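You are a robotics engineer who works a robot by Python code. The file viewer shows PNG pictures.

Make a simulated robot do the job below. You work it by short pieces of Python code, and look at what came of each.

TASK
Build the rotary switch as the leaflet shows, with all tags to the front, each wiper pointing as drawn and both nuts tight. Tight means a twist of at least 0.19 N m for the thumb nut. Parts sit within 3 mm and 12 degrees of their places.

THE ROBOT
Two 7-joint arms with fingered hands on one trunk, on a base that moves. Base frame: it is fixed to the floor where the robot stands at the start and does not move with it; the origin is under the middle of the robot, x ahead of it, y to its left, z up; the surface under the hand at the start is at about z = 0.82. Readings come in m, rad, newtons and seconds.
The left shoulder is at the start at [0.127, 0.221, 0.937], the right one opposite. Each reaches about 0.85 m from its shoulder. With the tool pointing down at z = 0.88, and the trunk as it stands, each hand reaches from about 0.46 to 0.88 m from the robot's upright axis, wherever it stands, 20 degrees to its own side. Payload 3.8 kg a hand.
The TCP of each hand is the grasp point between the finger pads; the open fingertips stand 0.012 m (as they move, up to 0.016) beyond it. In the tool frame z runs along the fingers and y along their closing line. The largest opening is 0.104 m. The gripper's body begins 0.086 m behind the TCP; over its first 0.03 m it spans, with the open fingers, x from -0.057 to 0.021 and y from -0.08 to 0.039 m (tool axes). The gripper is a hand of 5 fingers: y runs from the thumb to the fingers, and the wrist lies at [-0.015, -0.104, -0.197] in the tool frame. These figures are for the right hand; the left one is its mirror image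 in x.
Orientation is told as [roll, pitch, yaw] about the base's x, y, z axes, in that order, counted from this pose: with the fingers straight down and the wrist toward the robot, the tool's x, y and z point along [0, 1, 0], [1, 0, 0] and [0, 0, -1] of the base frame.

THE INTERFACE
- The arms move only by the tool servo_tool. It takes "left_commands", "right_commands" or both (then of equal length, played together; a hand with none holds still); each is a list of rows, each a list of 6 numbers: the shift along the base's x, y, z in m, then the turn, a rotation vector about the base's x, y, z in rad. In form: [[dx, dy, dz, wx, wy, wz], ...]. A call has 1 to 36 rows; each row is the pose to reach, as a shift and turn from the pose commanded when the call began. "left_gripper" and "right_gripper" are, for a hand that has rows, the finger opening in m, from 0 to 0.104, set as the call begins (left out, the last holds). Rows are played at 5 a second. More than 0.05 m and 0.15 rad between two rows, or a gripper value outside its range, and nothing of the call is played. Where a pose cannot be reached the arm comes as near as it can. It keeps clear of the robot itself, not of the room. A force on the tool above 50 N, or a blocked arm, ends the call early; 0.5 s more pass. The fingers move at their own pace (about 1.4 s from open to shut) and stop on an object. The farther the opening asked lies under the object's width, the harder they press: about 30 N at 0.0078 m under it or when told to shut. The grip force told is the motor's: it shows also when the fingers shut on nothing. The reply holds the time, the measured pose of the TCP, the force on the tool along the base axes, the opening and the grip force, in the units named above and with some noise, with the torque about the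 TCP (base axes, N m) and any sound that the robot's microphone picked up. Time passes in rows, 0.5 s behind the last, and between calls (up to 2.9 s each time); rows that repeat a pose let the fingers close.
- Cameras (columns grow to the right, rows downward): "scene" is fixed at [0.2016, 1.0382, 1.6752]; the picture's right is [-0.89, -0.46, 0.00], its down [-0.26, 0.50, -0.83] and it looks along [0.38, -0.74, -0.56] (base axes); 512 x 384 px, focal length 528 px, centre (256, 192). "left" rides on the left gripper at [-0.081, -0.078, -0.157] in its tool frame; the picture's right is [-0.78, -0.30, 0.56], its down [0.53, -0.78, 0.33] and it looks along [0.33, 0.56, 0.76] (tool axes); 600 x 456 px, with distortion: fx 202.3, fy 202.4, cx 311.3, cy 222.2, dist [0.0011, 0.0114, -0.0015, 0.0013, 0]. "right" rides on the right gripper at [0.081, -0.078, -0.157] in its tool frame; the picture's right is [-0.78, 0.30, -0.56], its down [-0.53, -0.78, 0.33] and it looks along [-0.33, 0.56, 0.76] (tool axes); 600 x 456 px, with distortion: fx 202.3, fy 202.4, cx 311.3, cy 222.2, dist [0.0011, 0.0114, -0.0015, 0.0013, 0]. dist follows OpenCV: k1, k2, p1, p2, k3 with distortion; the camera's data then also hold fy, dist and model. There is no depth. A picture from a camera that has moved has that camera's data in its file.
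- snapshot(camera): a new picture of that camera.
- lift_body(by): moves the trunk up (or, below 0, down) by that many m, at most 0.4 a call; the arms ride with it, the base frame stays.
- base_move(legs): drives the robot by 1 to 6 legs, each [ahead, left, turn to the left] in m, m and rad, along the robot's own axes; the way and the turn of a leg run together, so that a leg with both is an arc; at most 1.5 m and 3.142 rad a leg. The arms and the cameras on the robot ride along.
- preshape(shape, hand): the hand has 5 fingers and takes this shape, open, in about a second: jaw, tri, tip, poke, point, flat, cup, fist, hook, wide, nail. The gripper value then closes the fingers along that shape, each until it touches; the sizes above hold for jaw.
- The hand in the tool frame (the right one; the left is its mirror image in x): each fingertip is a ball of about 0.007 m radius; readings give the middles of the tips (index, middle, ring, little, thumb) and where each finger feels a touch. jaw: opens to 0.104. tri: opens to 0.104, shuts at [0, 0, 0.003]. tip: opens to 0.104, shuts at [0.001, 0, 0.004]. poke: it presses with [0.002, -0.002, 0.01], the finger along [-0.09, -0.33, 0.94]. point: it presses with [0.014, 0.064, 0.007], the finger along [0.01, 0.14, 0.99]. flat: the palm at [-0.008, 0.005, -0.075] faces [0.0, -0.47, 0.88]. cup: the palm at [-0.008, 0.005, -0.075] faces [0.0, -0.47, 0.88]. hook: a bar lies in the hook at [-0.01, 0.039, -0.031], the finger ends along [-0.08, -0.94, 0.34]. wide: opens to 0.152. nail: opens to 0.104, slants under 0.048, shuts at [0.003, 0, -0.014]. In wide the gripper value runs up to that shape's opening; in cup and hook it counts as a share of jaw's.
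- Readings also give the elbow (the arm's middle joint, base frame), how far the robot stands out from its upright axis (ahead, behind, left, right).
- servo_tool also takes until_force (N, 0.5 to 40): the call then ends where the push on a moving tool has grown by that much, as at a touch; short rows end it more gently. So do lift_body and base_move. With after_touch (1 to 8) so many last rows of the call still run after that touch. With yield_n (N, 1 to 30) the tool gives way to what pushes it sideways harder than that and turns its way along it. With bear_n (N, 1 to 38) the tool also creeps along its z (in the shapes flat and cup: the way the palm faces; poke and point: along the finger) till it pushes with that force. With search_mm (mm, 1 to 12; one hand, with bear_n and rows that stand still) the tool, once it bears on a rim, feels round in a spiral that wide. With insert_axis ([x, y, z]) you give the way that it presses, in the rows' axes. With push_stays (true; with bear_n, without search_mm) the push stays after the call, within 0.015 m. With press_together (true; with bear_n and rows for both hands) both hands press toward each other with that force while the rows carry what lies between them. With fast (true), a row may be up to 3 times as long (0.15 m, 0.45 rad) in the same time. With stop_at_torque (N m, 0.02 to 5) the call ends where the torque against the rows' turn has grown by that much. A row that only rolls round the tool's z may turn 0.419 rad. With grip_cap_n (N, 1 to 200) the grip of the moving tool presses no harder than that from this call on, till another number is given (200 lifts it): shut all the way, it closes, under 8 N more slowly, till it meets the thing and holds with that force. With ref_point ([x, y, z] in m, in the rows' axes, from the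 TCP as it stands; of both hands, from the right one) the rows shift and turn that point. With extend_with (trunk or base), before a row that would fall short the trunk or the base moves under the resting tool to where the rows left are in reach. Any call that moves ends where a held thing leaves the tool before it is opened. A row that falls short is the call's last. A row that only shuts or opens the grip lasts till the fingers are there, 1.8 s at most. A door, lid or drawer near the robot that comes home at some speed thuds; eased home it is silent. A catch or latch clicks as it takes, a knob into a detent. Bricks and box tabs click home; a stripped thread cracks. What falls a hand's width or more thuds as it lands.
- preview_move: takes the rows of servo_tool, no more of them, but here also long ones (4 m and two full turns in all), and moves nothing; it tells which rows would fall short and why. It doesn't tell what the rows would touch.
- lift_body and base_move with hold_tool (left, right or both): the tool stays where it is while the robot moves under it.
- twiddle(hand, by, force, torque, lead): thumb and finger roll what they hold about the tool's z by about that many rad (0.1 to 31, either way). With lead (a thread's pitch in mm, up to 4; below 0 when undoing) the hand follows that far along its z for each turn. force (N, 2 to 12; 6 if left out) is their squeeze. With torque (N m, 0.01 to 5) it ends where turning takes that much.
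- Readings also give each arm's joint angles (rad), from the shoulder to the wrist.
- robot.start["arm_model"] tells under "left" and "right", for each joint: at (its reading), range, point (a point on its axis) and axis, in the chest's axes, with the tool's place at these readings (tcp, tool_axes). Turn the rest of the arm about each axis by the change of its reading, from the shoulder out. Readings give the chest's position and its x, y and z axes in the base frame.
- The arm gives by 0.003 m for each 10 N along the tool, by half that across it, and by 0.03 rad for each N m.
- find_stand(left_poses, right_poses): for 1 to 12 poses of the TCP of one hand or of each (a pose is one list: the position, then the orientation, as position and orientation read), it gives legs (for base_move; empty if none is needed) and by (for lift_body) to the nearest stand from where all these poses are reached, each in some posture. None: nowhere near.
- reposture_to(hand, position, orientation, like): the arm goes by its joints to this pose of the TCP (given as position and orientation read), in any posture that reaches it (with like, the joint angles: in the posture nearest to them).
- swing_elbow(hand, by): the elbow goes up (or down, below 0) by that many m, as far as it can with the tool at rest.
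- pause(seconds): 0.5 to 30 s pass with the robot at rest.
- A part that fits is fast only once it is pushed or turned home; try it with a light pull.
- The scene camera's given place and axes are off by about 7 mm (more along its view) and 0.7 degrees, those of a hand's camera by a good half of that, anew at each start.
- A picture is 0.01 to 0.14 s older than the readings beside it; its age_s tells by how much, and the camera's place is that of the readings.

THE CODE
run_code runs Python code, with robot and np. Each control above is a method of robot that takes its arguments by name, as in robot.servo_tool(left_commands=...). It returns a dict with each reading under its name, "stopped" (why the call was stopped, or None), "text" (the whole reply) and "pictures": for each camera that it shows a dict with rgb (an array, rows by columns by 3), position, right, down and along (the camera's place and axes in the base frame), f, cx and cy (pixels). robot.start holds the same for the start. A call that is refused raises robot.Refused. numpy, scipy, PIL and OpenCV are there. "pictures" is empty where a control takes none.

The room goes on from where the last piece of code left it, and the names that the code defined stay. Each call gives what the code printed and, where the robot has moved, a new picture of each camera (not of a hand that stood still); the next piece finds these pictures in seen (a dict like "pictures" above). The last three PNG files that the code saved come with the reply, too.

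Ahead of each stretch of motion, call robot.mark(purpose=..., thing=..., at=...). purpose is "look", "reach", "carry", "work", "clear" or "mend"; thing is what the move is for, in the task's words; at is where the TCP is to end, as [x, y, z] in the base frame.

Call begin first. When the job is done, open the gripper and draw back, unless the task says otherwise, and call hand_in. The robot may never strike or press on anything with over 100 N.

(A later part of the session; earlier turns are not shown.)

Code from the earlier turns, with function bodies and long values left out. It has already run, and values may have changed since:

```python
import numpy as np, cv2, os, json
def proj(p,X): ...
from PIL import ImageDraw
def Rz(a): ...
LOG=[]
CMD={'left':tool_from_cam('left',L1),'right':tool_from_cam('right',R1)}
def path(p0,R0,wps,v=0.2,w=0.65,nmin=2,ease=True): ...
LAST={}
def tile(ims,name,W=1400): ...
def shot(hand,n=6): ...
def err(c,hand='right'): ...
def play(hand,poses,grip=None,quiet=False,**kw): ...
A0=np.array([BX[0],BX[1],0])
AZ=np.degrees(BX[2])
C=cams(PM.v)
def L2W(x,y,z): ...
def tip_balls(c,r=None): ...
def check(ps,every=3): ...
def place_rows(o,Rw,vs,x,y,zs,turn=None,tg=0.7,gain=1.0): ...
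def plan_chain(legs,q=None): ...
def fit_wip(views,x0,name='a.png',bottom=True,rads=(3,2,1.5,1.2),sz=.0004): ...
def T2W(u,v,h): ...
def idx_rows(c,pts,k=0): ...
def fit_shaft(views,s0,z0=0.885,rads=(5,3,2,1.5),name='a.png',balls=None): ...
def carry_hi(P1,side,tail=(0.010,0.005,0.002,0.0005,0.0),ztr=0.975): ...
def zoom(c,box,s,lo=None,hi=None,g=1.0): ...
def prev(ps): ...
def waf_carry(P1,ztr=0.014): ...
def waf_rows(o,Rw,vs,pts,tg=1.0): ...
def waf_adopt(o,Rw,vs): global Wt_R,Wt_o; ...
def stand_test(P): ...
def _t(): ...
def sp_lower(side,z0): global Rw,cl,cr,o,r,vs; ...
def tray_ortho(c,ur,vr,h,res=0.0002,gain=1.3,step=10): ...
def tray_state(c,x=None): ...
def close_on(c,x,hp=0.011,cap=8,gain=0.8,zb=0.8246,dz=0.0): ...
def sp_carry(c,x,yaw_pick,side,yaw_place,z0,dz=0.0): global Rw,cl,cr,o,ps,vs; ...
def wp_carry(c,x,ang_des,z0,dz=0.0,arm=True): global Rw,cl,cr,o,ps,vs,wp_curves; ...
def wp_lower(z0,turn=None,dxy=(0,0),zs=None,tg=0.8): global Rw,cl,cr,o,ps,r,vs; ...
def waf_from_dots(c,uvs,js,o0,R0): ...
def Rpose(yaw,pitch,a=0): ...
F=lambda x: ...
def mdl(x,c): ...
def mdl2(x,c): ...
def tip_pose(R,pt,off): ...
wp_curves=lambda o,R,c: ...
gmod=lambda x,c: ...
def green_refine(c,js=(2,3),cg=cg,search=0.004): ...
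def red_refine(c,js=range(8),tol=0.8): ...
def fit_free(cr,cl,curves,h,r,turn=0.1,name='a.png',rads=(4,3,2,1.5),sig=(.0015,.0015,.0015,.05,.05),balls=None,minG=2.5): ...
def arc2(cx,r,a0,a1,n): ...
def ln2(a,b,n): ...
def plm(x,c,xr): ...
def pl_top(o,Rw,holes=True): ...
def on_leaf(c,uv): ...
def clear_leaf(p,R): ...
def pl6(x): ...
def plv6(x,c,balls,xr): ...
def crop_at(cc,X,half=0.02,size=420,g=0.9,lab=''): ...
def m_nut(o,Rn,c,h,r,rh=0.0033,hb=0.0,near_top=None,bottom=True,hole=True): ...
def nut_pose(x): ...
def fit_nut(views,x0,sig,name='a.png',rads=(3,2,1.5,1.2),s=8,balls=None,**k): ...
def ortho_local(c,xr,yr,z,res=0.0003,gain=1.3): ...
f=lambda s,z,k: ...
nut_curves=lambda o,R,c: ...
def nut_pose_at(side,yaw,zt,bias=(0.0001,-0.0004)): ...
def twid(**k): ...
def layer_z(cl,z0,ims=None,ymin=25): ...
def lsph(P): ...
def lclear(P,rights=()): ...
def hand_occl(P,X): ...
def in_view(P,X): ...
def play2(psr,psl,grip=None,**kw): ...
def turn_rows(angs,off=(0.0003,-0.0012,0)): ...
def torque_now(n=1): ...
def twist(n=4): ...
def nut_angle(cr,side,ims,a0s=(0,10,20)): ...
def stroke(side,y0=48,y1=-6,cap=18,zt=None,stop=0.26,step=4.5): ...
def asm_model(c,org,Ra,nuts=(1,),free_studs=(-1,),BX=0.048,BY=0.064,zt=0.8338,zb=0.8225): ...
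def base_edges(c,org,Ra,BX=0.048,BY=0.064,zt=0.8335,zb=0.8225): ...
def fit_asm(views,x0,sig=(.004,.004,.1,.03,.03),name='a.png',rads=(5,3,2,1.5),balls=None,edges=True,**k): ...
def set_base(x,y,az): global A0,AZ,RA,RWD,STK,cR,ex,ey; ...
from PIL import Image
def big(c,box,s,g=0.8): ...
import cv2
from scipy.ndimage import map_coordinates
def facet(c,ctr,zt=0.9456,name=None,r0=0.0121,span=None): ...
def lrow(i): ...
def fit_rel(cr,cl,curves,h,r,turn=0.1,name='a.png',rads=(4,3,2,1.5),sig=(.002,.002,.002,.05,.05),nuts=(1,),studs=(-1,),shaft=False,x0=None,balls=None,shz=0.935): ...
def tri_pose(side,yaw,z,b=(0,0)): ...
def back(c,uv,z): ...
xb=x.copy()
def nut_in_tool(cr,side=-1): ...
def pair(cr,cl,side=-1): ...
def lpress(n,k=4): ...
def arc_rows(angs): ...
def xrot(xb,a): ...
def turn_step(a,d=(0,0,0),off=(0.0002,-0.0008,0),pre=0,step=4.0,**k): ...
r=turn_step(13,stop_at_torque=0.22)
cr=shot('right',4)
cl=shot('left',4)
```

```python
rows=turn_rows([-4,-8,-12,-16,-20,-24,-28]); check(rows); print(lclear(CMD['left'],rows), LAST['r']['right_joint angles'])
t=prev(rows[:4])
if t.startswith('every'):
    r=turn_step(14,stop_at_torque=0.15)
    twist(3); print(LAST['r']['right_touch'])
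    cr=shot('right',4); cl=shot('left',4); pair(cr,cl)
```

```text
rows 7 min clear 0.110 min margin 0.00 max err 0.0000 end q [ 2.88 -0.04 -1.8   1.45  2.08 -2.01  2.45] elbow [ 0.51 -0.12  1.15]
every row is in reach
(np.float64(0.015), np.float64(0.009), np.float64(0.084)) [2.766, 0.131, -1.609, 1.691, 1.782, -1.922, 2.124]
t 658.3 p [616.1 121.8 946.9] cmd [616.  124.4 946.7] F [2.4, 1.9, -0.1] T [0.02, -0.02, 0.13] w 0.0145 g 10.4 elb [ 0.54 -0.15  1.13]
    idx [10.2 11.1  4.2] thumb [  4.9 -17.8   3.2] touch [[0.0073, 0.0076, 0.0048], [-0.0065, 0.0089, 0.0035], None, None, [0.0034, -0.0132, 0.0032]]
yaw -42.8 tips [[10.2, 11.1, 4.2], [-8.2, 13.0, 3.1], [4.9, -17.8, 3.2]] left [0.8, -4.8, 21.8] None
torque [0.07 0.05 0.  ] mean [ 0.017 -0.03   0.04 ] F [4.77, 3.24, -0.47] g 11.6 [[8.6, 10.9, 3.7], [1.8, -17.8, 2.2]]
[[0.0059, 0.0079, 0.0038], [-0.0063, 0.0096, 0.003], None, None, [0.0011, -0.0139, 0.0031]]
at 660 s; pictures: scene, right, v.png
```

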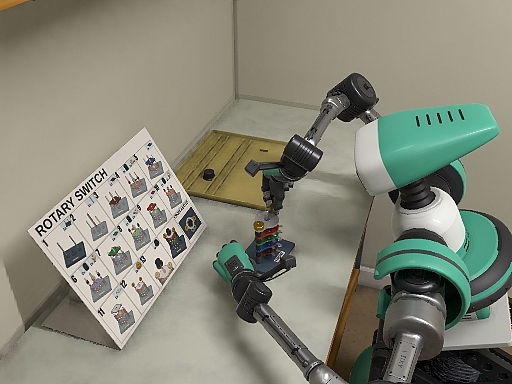

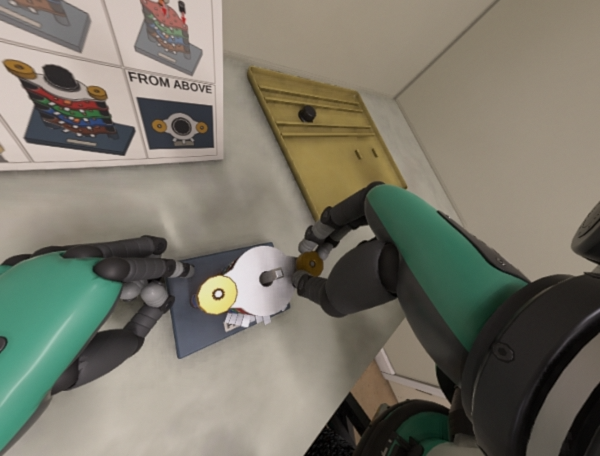

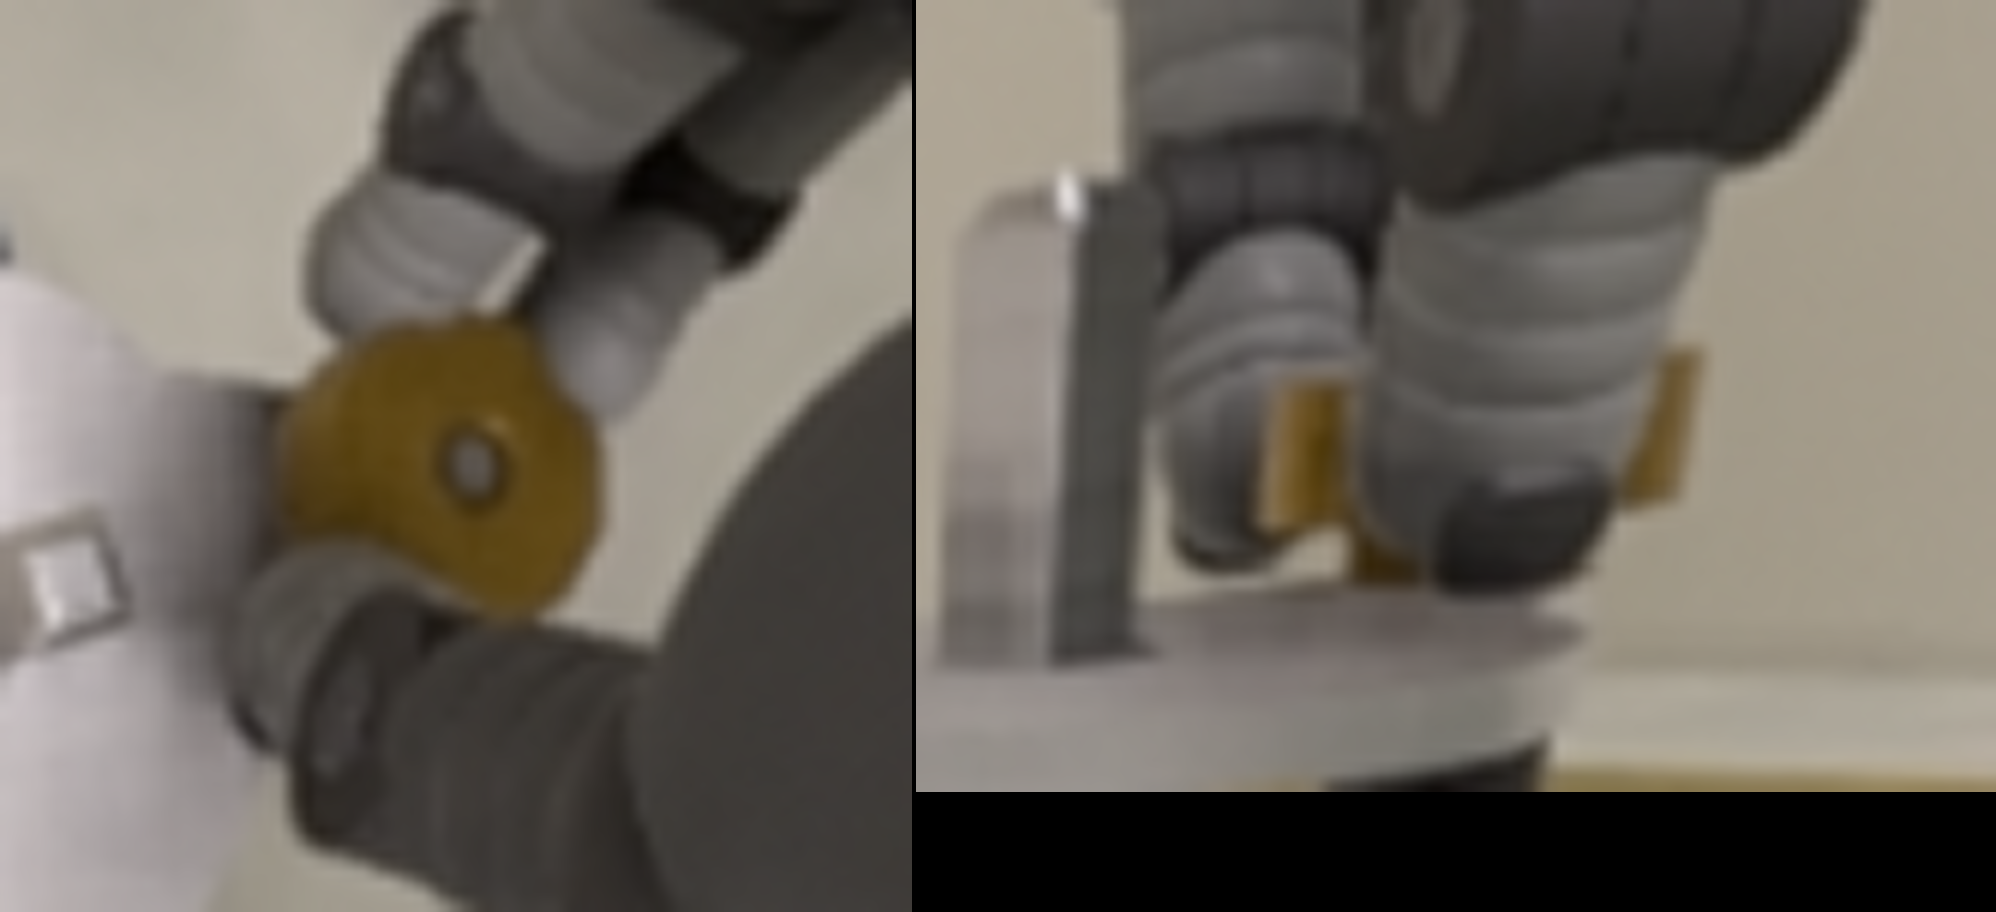

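```python
print([ (q['t'],l) for q in LOG[-70:] for l in q['text'].split('\n') if 'sound' in l or 'crack' in l or 'click' in l or 'thud' in l])
set_base(0.6153,0.1638,-1.25); xb=np.array([A0[0],A0[1],np.radians(AZ),0,0])
P=CMD['right']; Q=(np.array([0.6150,0.1243,0.9470]),Rpose(6,0))
r=play('right',[P,P]+path(*P,[Q],v=0.05,w=0.7),grip=0.031)
print(r['left_wrist_force'],r['right_fingertips'])
cr=shot('right',10); cl=shot('left',6); err(cr); C['Rn7']=cr; C['Ln7']=cl
x=fit_asm([cr],xb,sig=(.003,.003,.05,0,0),balls=tip_balls(cr),edges=True,rads=(3,2,1.5),nuts=(1,-1),free_studs=(),name=None)
xn,l=nut_in_tool(cr)
for k,c_,s_ in (('now',cr,xn),('before',C['Rn6'],[0.6155,0.1225]),('nut1',cr,L2W(0,40,0))):
    try: print(k,end=' '); facet(c_,s_)
    except Exception as e: print(e)
pair(cr,cl)
```

```text
[]
t 665.2 p [615.2 124.1 945.4] cmd [615.  124.3 947. ] F [1.0, 0.4, 0.1] T [-0.02, 0.02, 0.0] w 0.0321 g 0.0 elb [ 0.56 -0.23  1.11]
    idx [ 8.4 22.2  4.1] thumb [ -0.3 -23.7   3.1] touch None
[0.7, -3.6, 19.8] [[0.0084, 0.0222, 0.0041], [-0.0098, 0.0226, 0.005], [-0.0249, -0.0069, -0.0548], [-0.0366, -0.0082, -0.0626], [-0.0003, -0.0237, 0.0031]]
pose err mm [ 0.6  1.9 -0.5] deg [ 0.19 -0.14  0.23]
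base [615.9 166. ] az -1.17 tilt [0. 0.] moved mm [-20.5  15.4] turned -21.7
nut [615.1 126.1] in tool [-0.  -0.6  5.4]
now corner angle 20.1 amp mm 0.115 ctr [615.1 125.8] r 11.9
before corner angle 14.9 amp mm 0.094 ctr [615.5 122.5] r 12.1
nut1 corner angle 18.9 amp mm 0.147 ctr [616.7 206.2] r 12.7
at 665 s; pictures: scene, right, v.png
```

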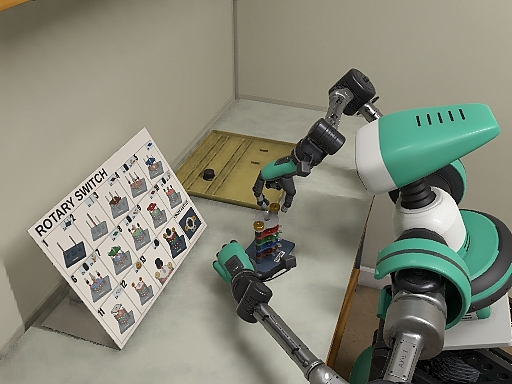

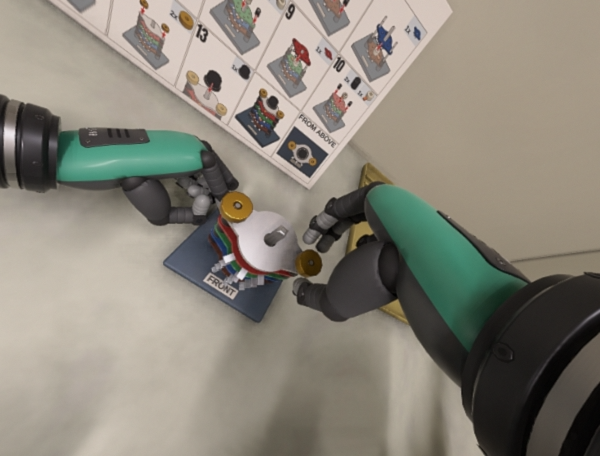

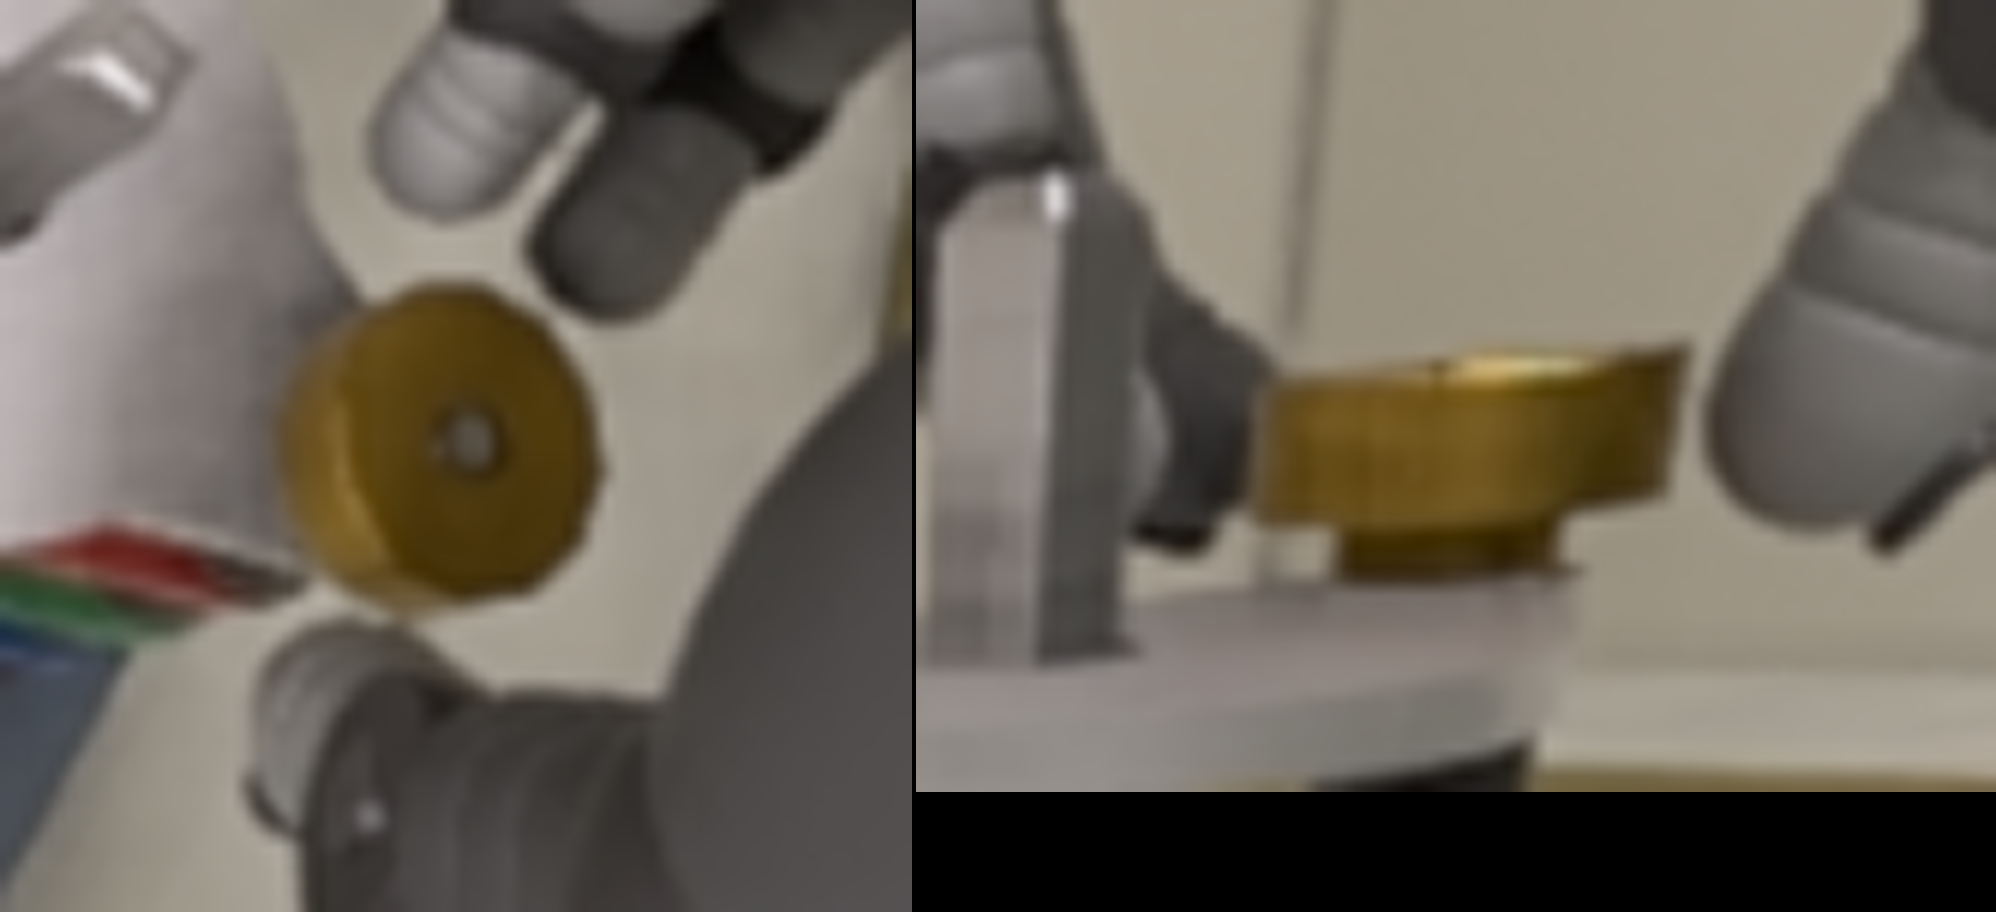

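```python
def facet2(c,ctr,zt=0.9456,r0=0.0121,show=None):
    img=c['f32']; from scipy.ndimage import gaussian_filter
    th=np.radians(np.arange(0,360,2.)); rs=np.linspace(r0-0.0025,r0+0.0025,51); ctr=np.array(ctr[:2],float)
    v=c['position'][:2]-ctr; av=np.arctan2(v[1],v[0]); dz=c['position'][2]-zt
    for it in range(4):
        near=np.cos(th-av)>0; zz=np.where(near,zt-0.009,zt)
        Pts=np.stack([ctr[0]+np.outer(np.cos(th),rs),ctr[1]+np.outer(np.sin(th),rs),np.repeat(zz[:,None],len(rs),1)],-1)
        uv=proj(c,Pts.reshape(-1,3)); I=map_coordinates(img[...,2],[uv[:,1],uv[:,0]],order=3).reshape(len(th),-1)
        G=np.gradient(I,axis=1); gm=np.maximum(G.max(1),1e-6)
        W=np.clip(G-0.55*gm[:,None],0,None)+1e-9; re=(W*rs).sum(1)/W.sum(1); w=np.clip(gm,0,3)*(gm>0.8)*(np.abs(np.cos(th-av))>0.25)
        A=np.c_[np.ones_like(th),np.cos(th),np.sin(th),np.cos(2*th),np.sin(2*th),near*1.,np.cos(12*th),np.sin(12*th)]; ww=w.copy()
        for j in range(6):
            s=np.linalg.lstsq(np.r_[A*ww[:,None],np.eye(8)[3:6]*3],np.r_[re*ww,0,0,0],rcond=None)[0]; res=re-A@s; ww=w/np.sqrt(1+(res/0.00015)**2)
        ctr=ctr+s[1:3]*0.8
    ph=np.degrees(np.arctan2(s[-1],s[-2]))/12%30
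    return ph,np.hypot(s[-1],s[-2])*1000,ctr,s[0]
def nut_top(c,ctr,s=16,zt=0.9456,az=0):
    g=np.arange(-0.017,0.017,0.001/s); Ra=Rz(az); W=np.r_[ctr[:2],zt]-g[:,None,None]*Ra[:,0]-g[None,:,None]*Ra[:,1]; u=proj(c,W).astype(np.float32)
    I=cv2.remap(c['f32'],u[...,0],u[...,1],cv2.INTER_CUBIC); return Image.fromarray((np.clip(I/255,0,1)**0.8*255).astype(np.uint8))
ims=[]
for k,b in (('Rt2',(0.6247,0.1578,8.2)),('Rn3',(0.6243,0.1560,8.25)),('Rn4',(0.6247,0.1555,8.25)),('Rn5',(0.6152,0.1631,-1.2)),('Rn6',(0.6163,0.1627,-1.2)),('Rn7',(0.6159,0.166,-1.2))):
    for s_ in (1,-1):
        if s_<0 and k in('Rt2','Rn3'): continue
        ctr=np.array(b[:2])+Rz(b[2])[:2,1]*0.04*s_; ph,am,cc,rr=facet2(C[k],ctr); print(k,s_,'rel',round((ph-b[2])%30,1),'amp',round(am,3),(cc*1000).round(1),round(rr*1000,1))
        if s_>0:
            I=nut_top(C[k],cc,az=b[2]); ImageDraw.Draw(I).text((5,5),k,fill=(255,0,0)); ims.append(I)
tile(ims,'v.png',W=1700)
```

```text
Rt2 1 rel 15.0 amp 0.14 [619.1 197.3] 12.2
Rn3 1 rel 1.1 amp 0.05 [618.9 195.5] 12.2
Rn4 1 rel 13.7 amp 0.104 [619.  195.4] 12.2
Rn4 -1 rel 28.2 amp 0.162 [630.3 115.8] 11.9
Rn5 1 rel 11.7 amp 0.107 [616.1 203.7] 12.5
Rn5 -1 rel 13.5 amp 0.14 [614.1 124.6] 13.0
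Rn6 1 rel 15.6 amp 0.161 [617.5 202.6] 12.1
Rn6 -1 rel 15.6 amp 0.114 [615.5 122.5] 12.1
Rn7 1 rel 16.1 amp 0.121 [616.7 205.6] 12.1
Rn7 -1 rel 23.3 amp 0.112 [614.9 126. ] 12.0
at 665 s; pictures: v.png
```

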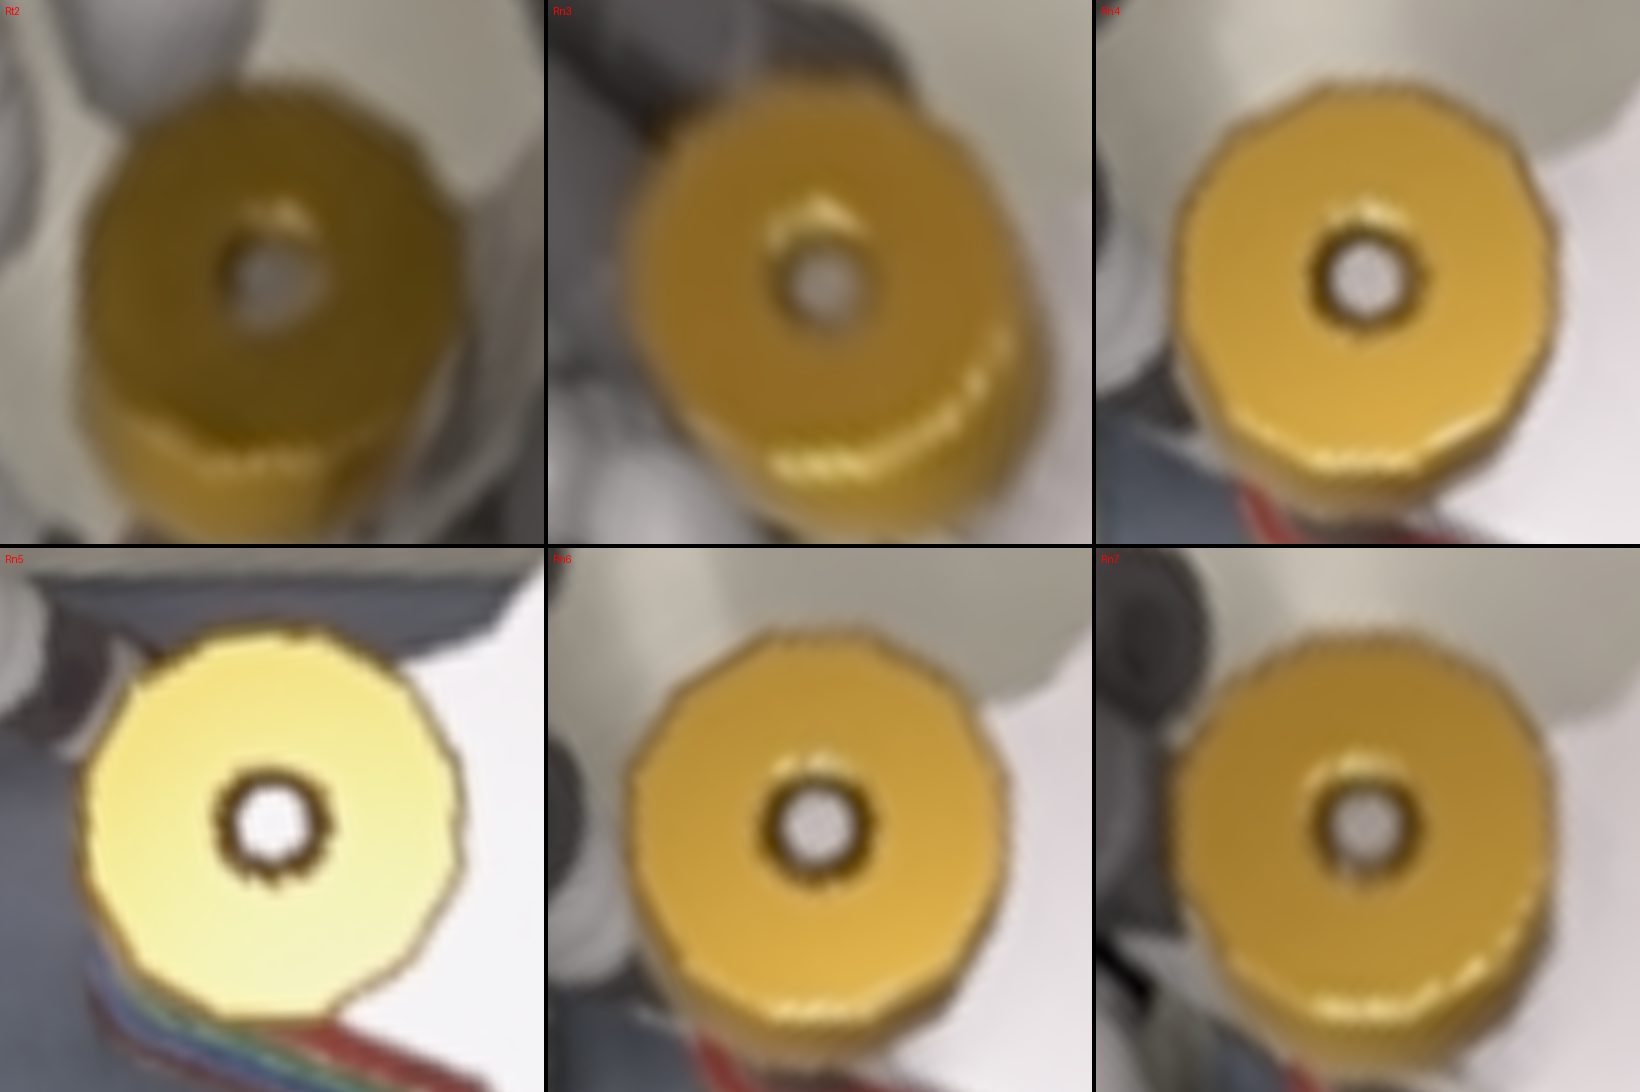

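```python
P=CMD['right']; Q=(P[0]+P[1]@np.array([0.0003,-0.0006,0]),P[1])
r=play('right',[Q,Q,Q],grip=0.0,grip_cap_n=12.5)
ft=np.array(r['right_fingertips'])*1000; print(ft[[0,1,4]],r['right_touch'])
if abs(ft[4,0])<3 and np.linalg.norm(r['right_wrist_force'])<5:
    r=turn_step(20,off=(-0.0002,0.0,0),stop_at_torque=0.26)
    twist(2); print(LAST['r']['right_touch'])
cr=shot('right',4); cl=shot('left',4); pair(cr,cl)
```

```text
t 667.1 p [614.7 123.8 945.7] cmd [614.4 124.5 947. ] F [-1.22, 0.02, 0.35] T [0.04, 0.02, 0.0] w 0.0187 g 10.8 elb [ 0.56 -0.23  1.11]
    idx [ 9.2 14.4  4.2] thumb [ -0.2 -17.6   3.2] touch [[0.0068, 0.0104, 0.0038], [-0.0062, 0.0109, 0.0043], None, None, [0.0001, -0.0117, 0.0032]]
[[  9.2  14.4   4.2]
 [ -9.   15.3   4.1]
 [ -0.2 -17.6   3.2]] [[0.0068, 0.0104, 0.0038], [-0.0062, 0.0109, 0.0043], None, None, [0.0001, -0.0117, 0.0032]]
t 668.6 p [614.9 125.7 946.3] cmd [614.4 124.5 947. ] F [0.7, 2.9, 1.4] T [0.02, -0.03, 0.11] w 0.018 g 12.4 elb [ 0.55 -0.19  1.12]
    idx [ 9.1 13.1  4.6] thumb [ -1.9 -17.8   1.2] touch [[0.0048, 0.0103, 0.0037], [-0.0064, 0.0122, 0.0038], None, None, [-0.0038, -0.0105, 0.0013]]
yaw -13.9 tips [[9.1, 13.1, 4.6], [-8.3, 16.2, 3.9], [-1.9, -17.8, 1.2]] left [0.0, -4.6, 19.6] None
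torque [0.13 0.14] mean [ 0.005 -0.03   0.135] F [0.94, 2.8, 1.14] g 12.5 [[9.1, 13.1, 4.6], [0.0, -16.1, 2.2]]
[[0.0053, 0.0104, 0.0043], [-0.0054, 0.0113, 0.0043], None, None, [-0.0013, -0.011, 0.0014]]
at 670 s; pictures: scene, right, v.png
```

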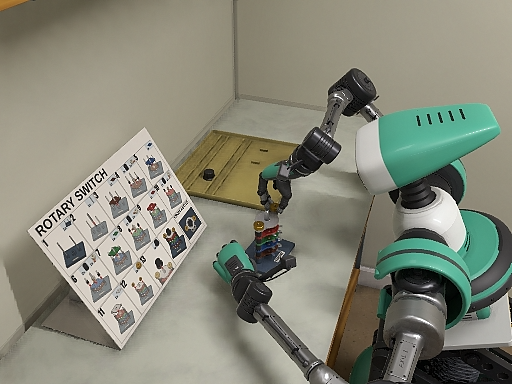

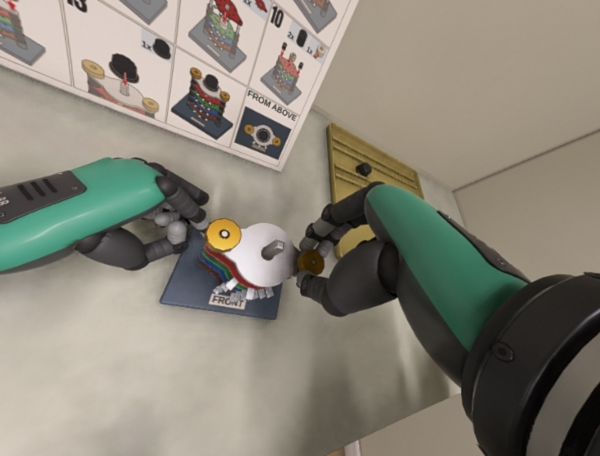

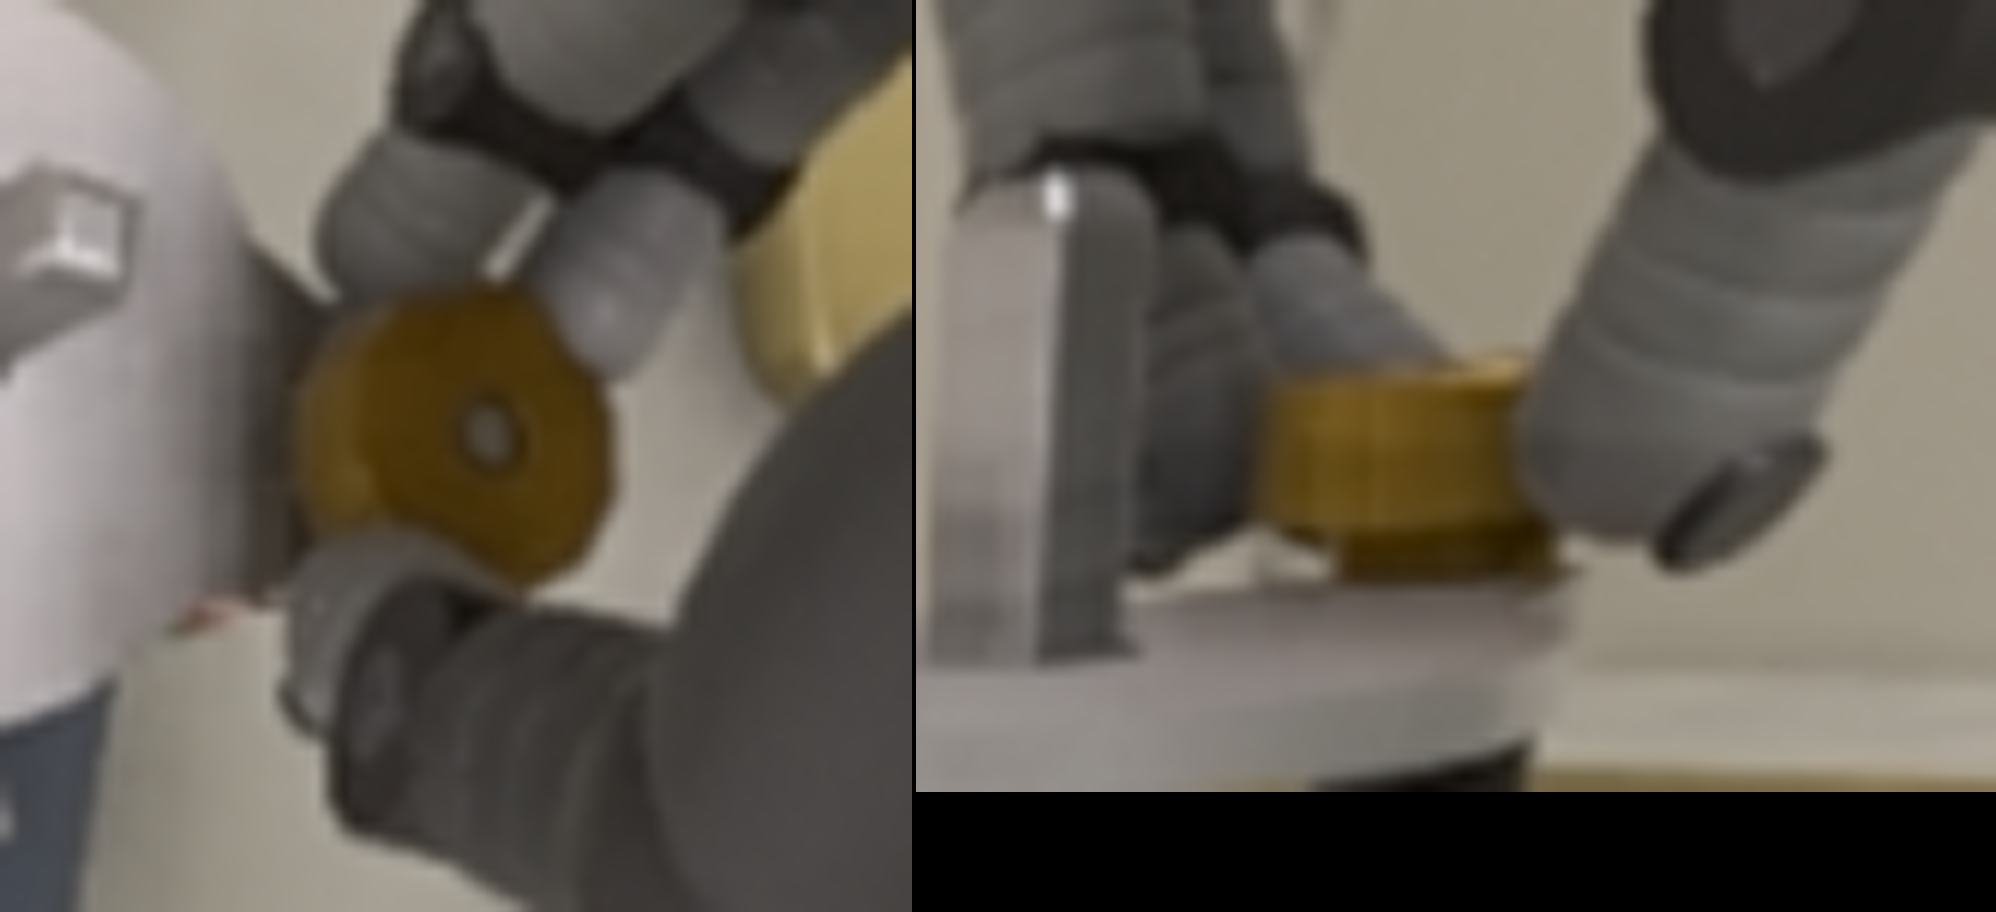

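```python
r=turn_step(18,d=(0.0001,0.0005,0),off=(-0.0002,0.0,0),pre=1,grip=0.0,grip_cap_n=16,stop_at_torque=0.15)
twist(3); r=LAST['r']; print(r['right_touch'],r['right_width'],np.round(np.array(r['right_fingertips'])[[0,1,4]]*1000,1).tolist())
cr=shot('right',4); cl=shot('left',4); pair(cr,cl)
```

```text
t 671.4 p [616.1 126.2 946. ] cmd [614.6 125.  947. ] F [0.0, 4.0, 1.1] T [0.0, 0.01, 0.11] w 0.0168 g 15.6 elb [ 0.54 -0.16  1.13]
    idx [ 9.2 12.4  3.9] thumb [  0.  -16.1   2.2] touch [[0.0045, 0.0105, 0.0035], [-0.0073, 0.0108, 0.0042], None, None, [-0.0001, -0.011, 0.0028]]
yaw -31.5 tips [[9.2, 12.4, 3.9], [-8.6, 14.5, 3.8], [0.0, -16.1, 2.2]] left [0.9, -3.4, 19.5] None
torque [0.13 0.13 0.16] mean [ 0.003 -0.013  0.14 ] F [0.61, 3.53, 0.75] g 15.7 [[9.2, 12.4, 3.9], [0.0, -16.1, 2.2]]
[[0.0049, 0.0101, 0.0035], [-0.007, 0.0115, 0.0035], None, None, [-0.0002, -0.0105, 0.0024]] 0.0168 [[9.2, 12.4, 3.9], [-8.6, 14.5, 3.8], [0.0, -16.1, 2.2]]
at 673 s; pictures: scene, right, v.png
```

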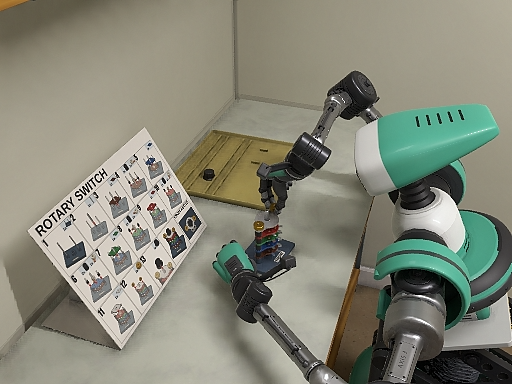

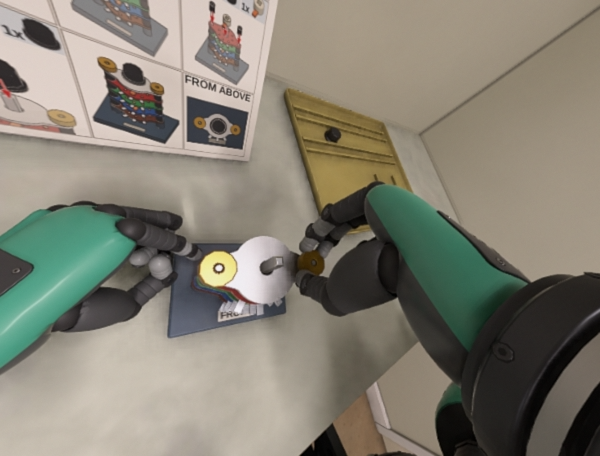

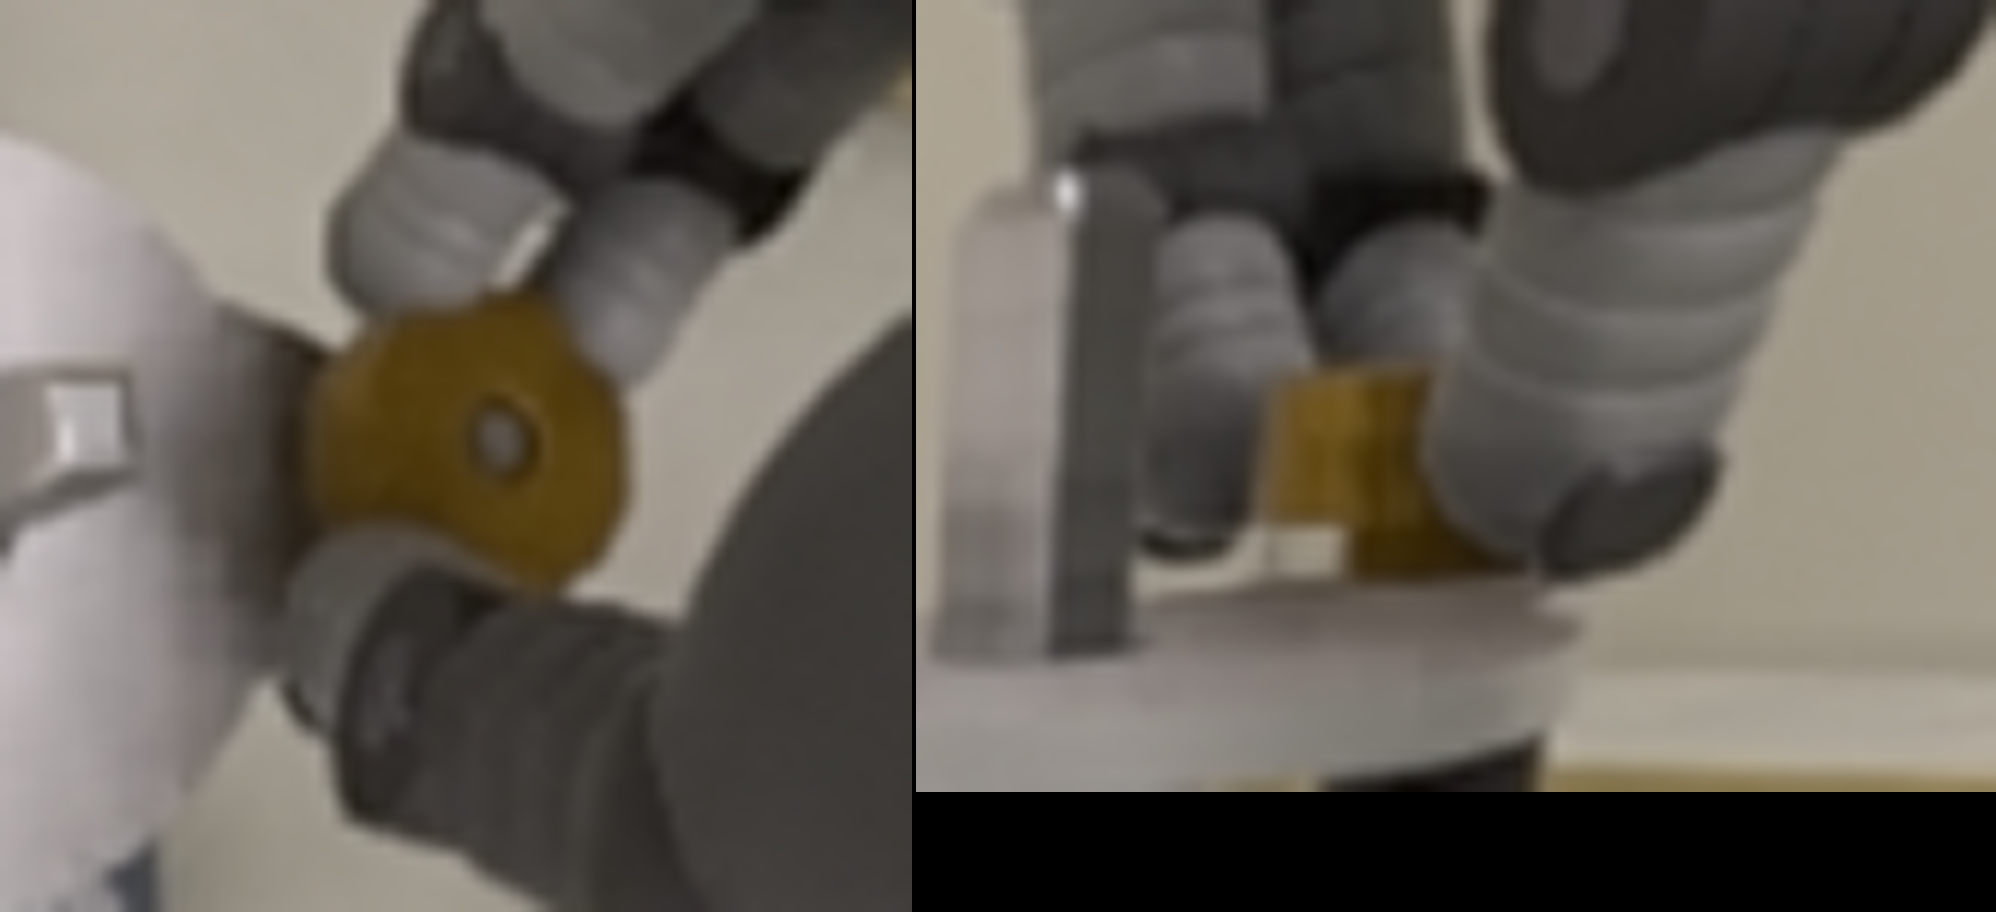

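```python
r=turn_step(13,d=(0.0001,0.0004,0),off=(-0.001,0.0,0),stop_at_torque=0.15)
twist(2); r=LAST['r']; print(r['right_touch'],r['right_width'],np.round(np.array(r['right_fingertips'])[[0,1,4]]*1000,1).tolist())
cr=shot('right',4); cl=shot('left',4); pair(cr,cl)
```

```text
t 674.0 p [616.2 126.1 946.1] cmd [614.9 125.3 947. ] F [1.1, 3.7, -0.1] T [-0.01, 0.02, 0.17] w 0.0173 g 15.9 elb [ 0.53 -0.14  1.13]
    idx [ 8.7 12.7  3. ] thumb [  0.7 -16.2   2.4] touch [[0.0053, 0.0095, 0.0033], [-0.0068, 0.0116, 0.0041], None, None, [0.0016, -0.0105, 0.0025]]
yaw -44.7 tips [[8.7, 12.7, 3.0], [-9.0, 16.1, 4.2], [0.7, -16.2, 2.4]] left [-0.1, -2.8, 20.3] None
torque [0.15 0.13] mean [ 0.02  -0.035  0.14 ] F [0.25, 3.59, 0.01] g 16.1 [[8.3, 11.9, 3.9], [0.7, -16.2, 2.4]]
[[0.0044, 0.0097, 0.0024], [-0.007, 0.0107, 0.0025], None, None, [0.0015, -0.0109, 0.0016]] 0.0173 [[8.3, 11.9, 3.9], [-9.1, 15.1, 2.8], [0.7, -16.2, 2.4]]
at 675 s; pictures: scene, right, v.png
```

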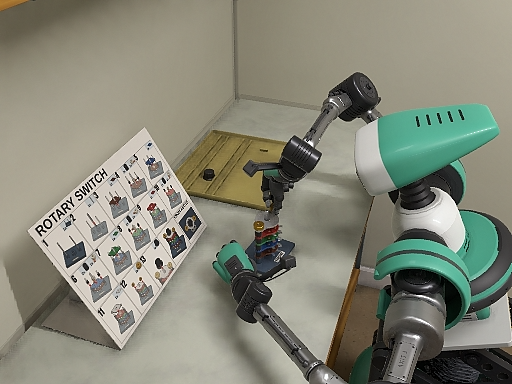

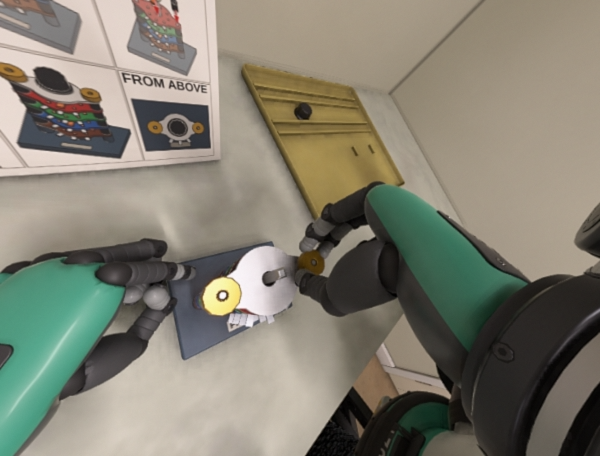

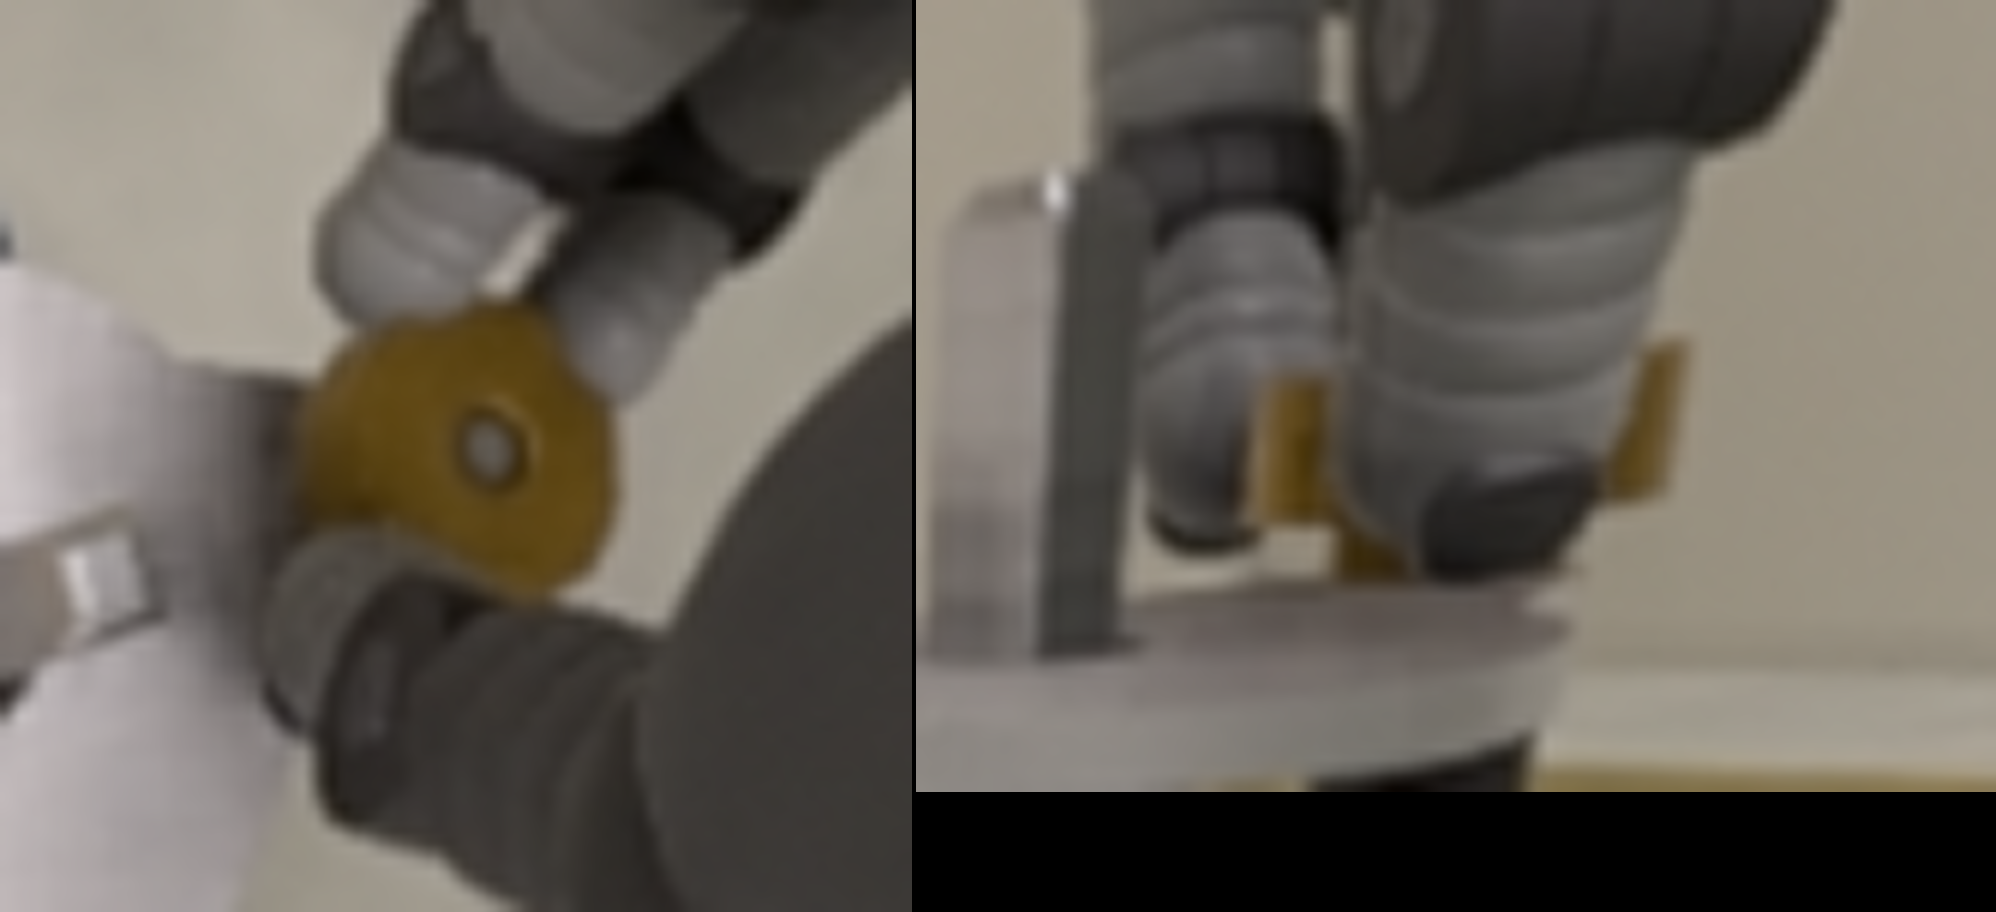

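```python
P=CMD['right']; Q=(np.array([0.6146,0.1246,0.9472]),Rpose(14,0))
r=play('right',[P,P]+path(*P,[Q],v=0.05,w=0.7),grip=0.031)
print(r['left_wrist_force'],r['right_fingertips'])
cr=shot('right',10); cl=shot('left',6); err(cr); C['Rn8']=cr; C['Ln8']=cl
x=fit_asm([cr],xb,sig=(.003,.003,.05,0,0),balls=tip_balls(cr),edges=True,rads=(3,2,1.5),nuts=(1,-1),free_studs=(),name=None)
xn,l=nut_in_tool(cr); ph=facet2(cr,xn); print('rel',(ph[0]-np.degrees(x[2]))%30,ph[1]); facet(cr,xn)
pair(cr,cl)
```

```text
t 678.8 p [614.3 123.6 946.7] cmd [614.6 124.6 947.2] F [1.0, -0.7, -0.3] T [0.02, -0.02, -0.02] w 0.0332 g 0.1 elb [ 0.56 -0.24  1.11]
    idx [ 7.8 23.   4.5] thumb [ -0.2 -23.5   3.5] touch None
[0.3, -2.9, 20.9] [[0.0078, 0.023, 0.0045], [-0.0084, 0.0231, 0.0036], [-0.0251, -0.007, -0.055], [-0.0373, -0.0073, -0.0618], [-0.0002, -0.0235, 0.0035]]
pose err mm [-0.   0.5 -1.7] deg [-0.13  0.09  0.23]
base [614.7 164.3] az -1.1 tilt [0. 0.] moved mm [-21.7  13.6] turned -21.7
nut [613.7 124.5] in tool [-0.3 -1.   4.4]
rel 21.96887240706316 0.11518392402242873
corner angle 20.7 amp mm 0.158 ctr [613.7 124.2] r 11.9
at 679 s; pictures: scene, right, v.png
```

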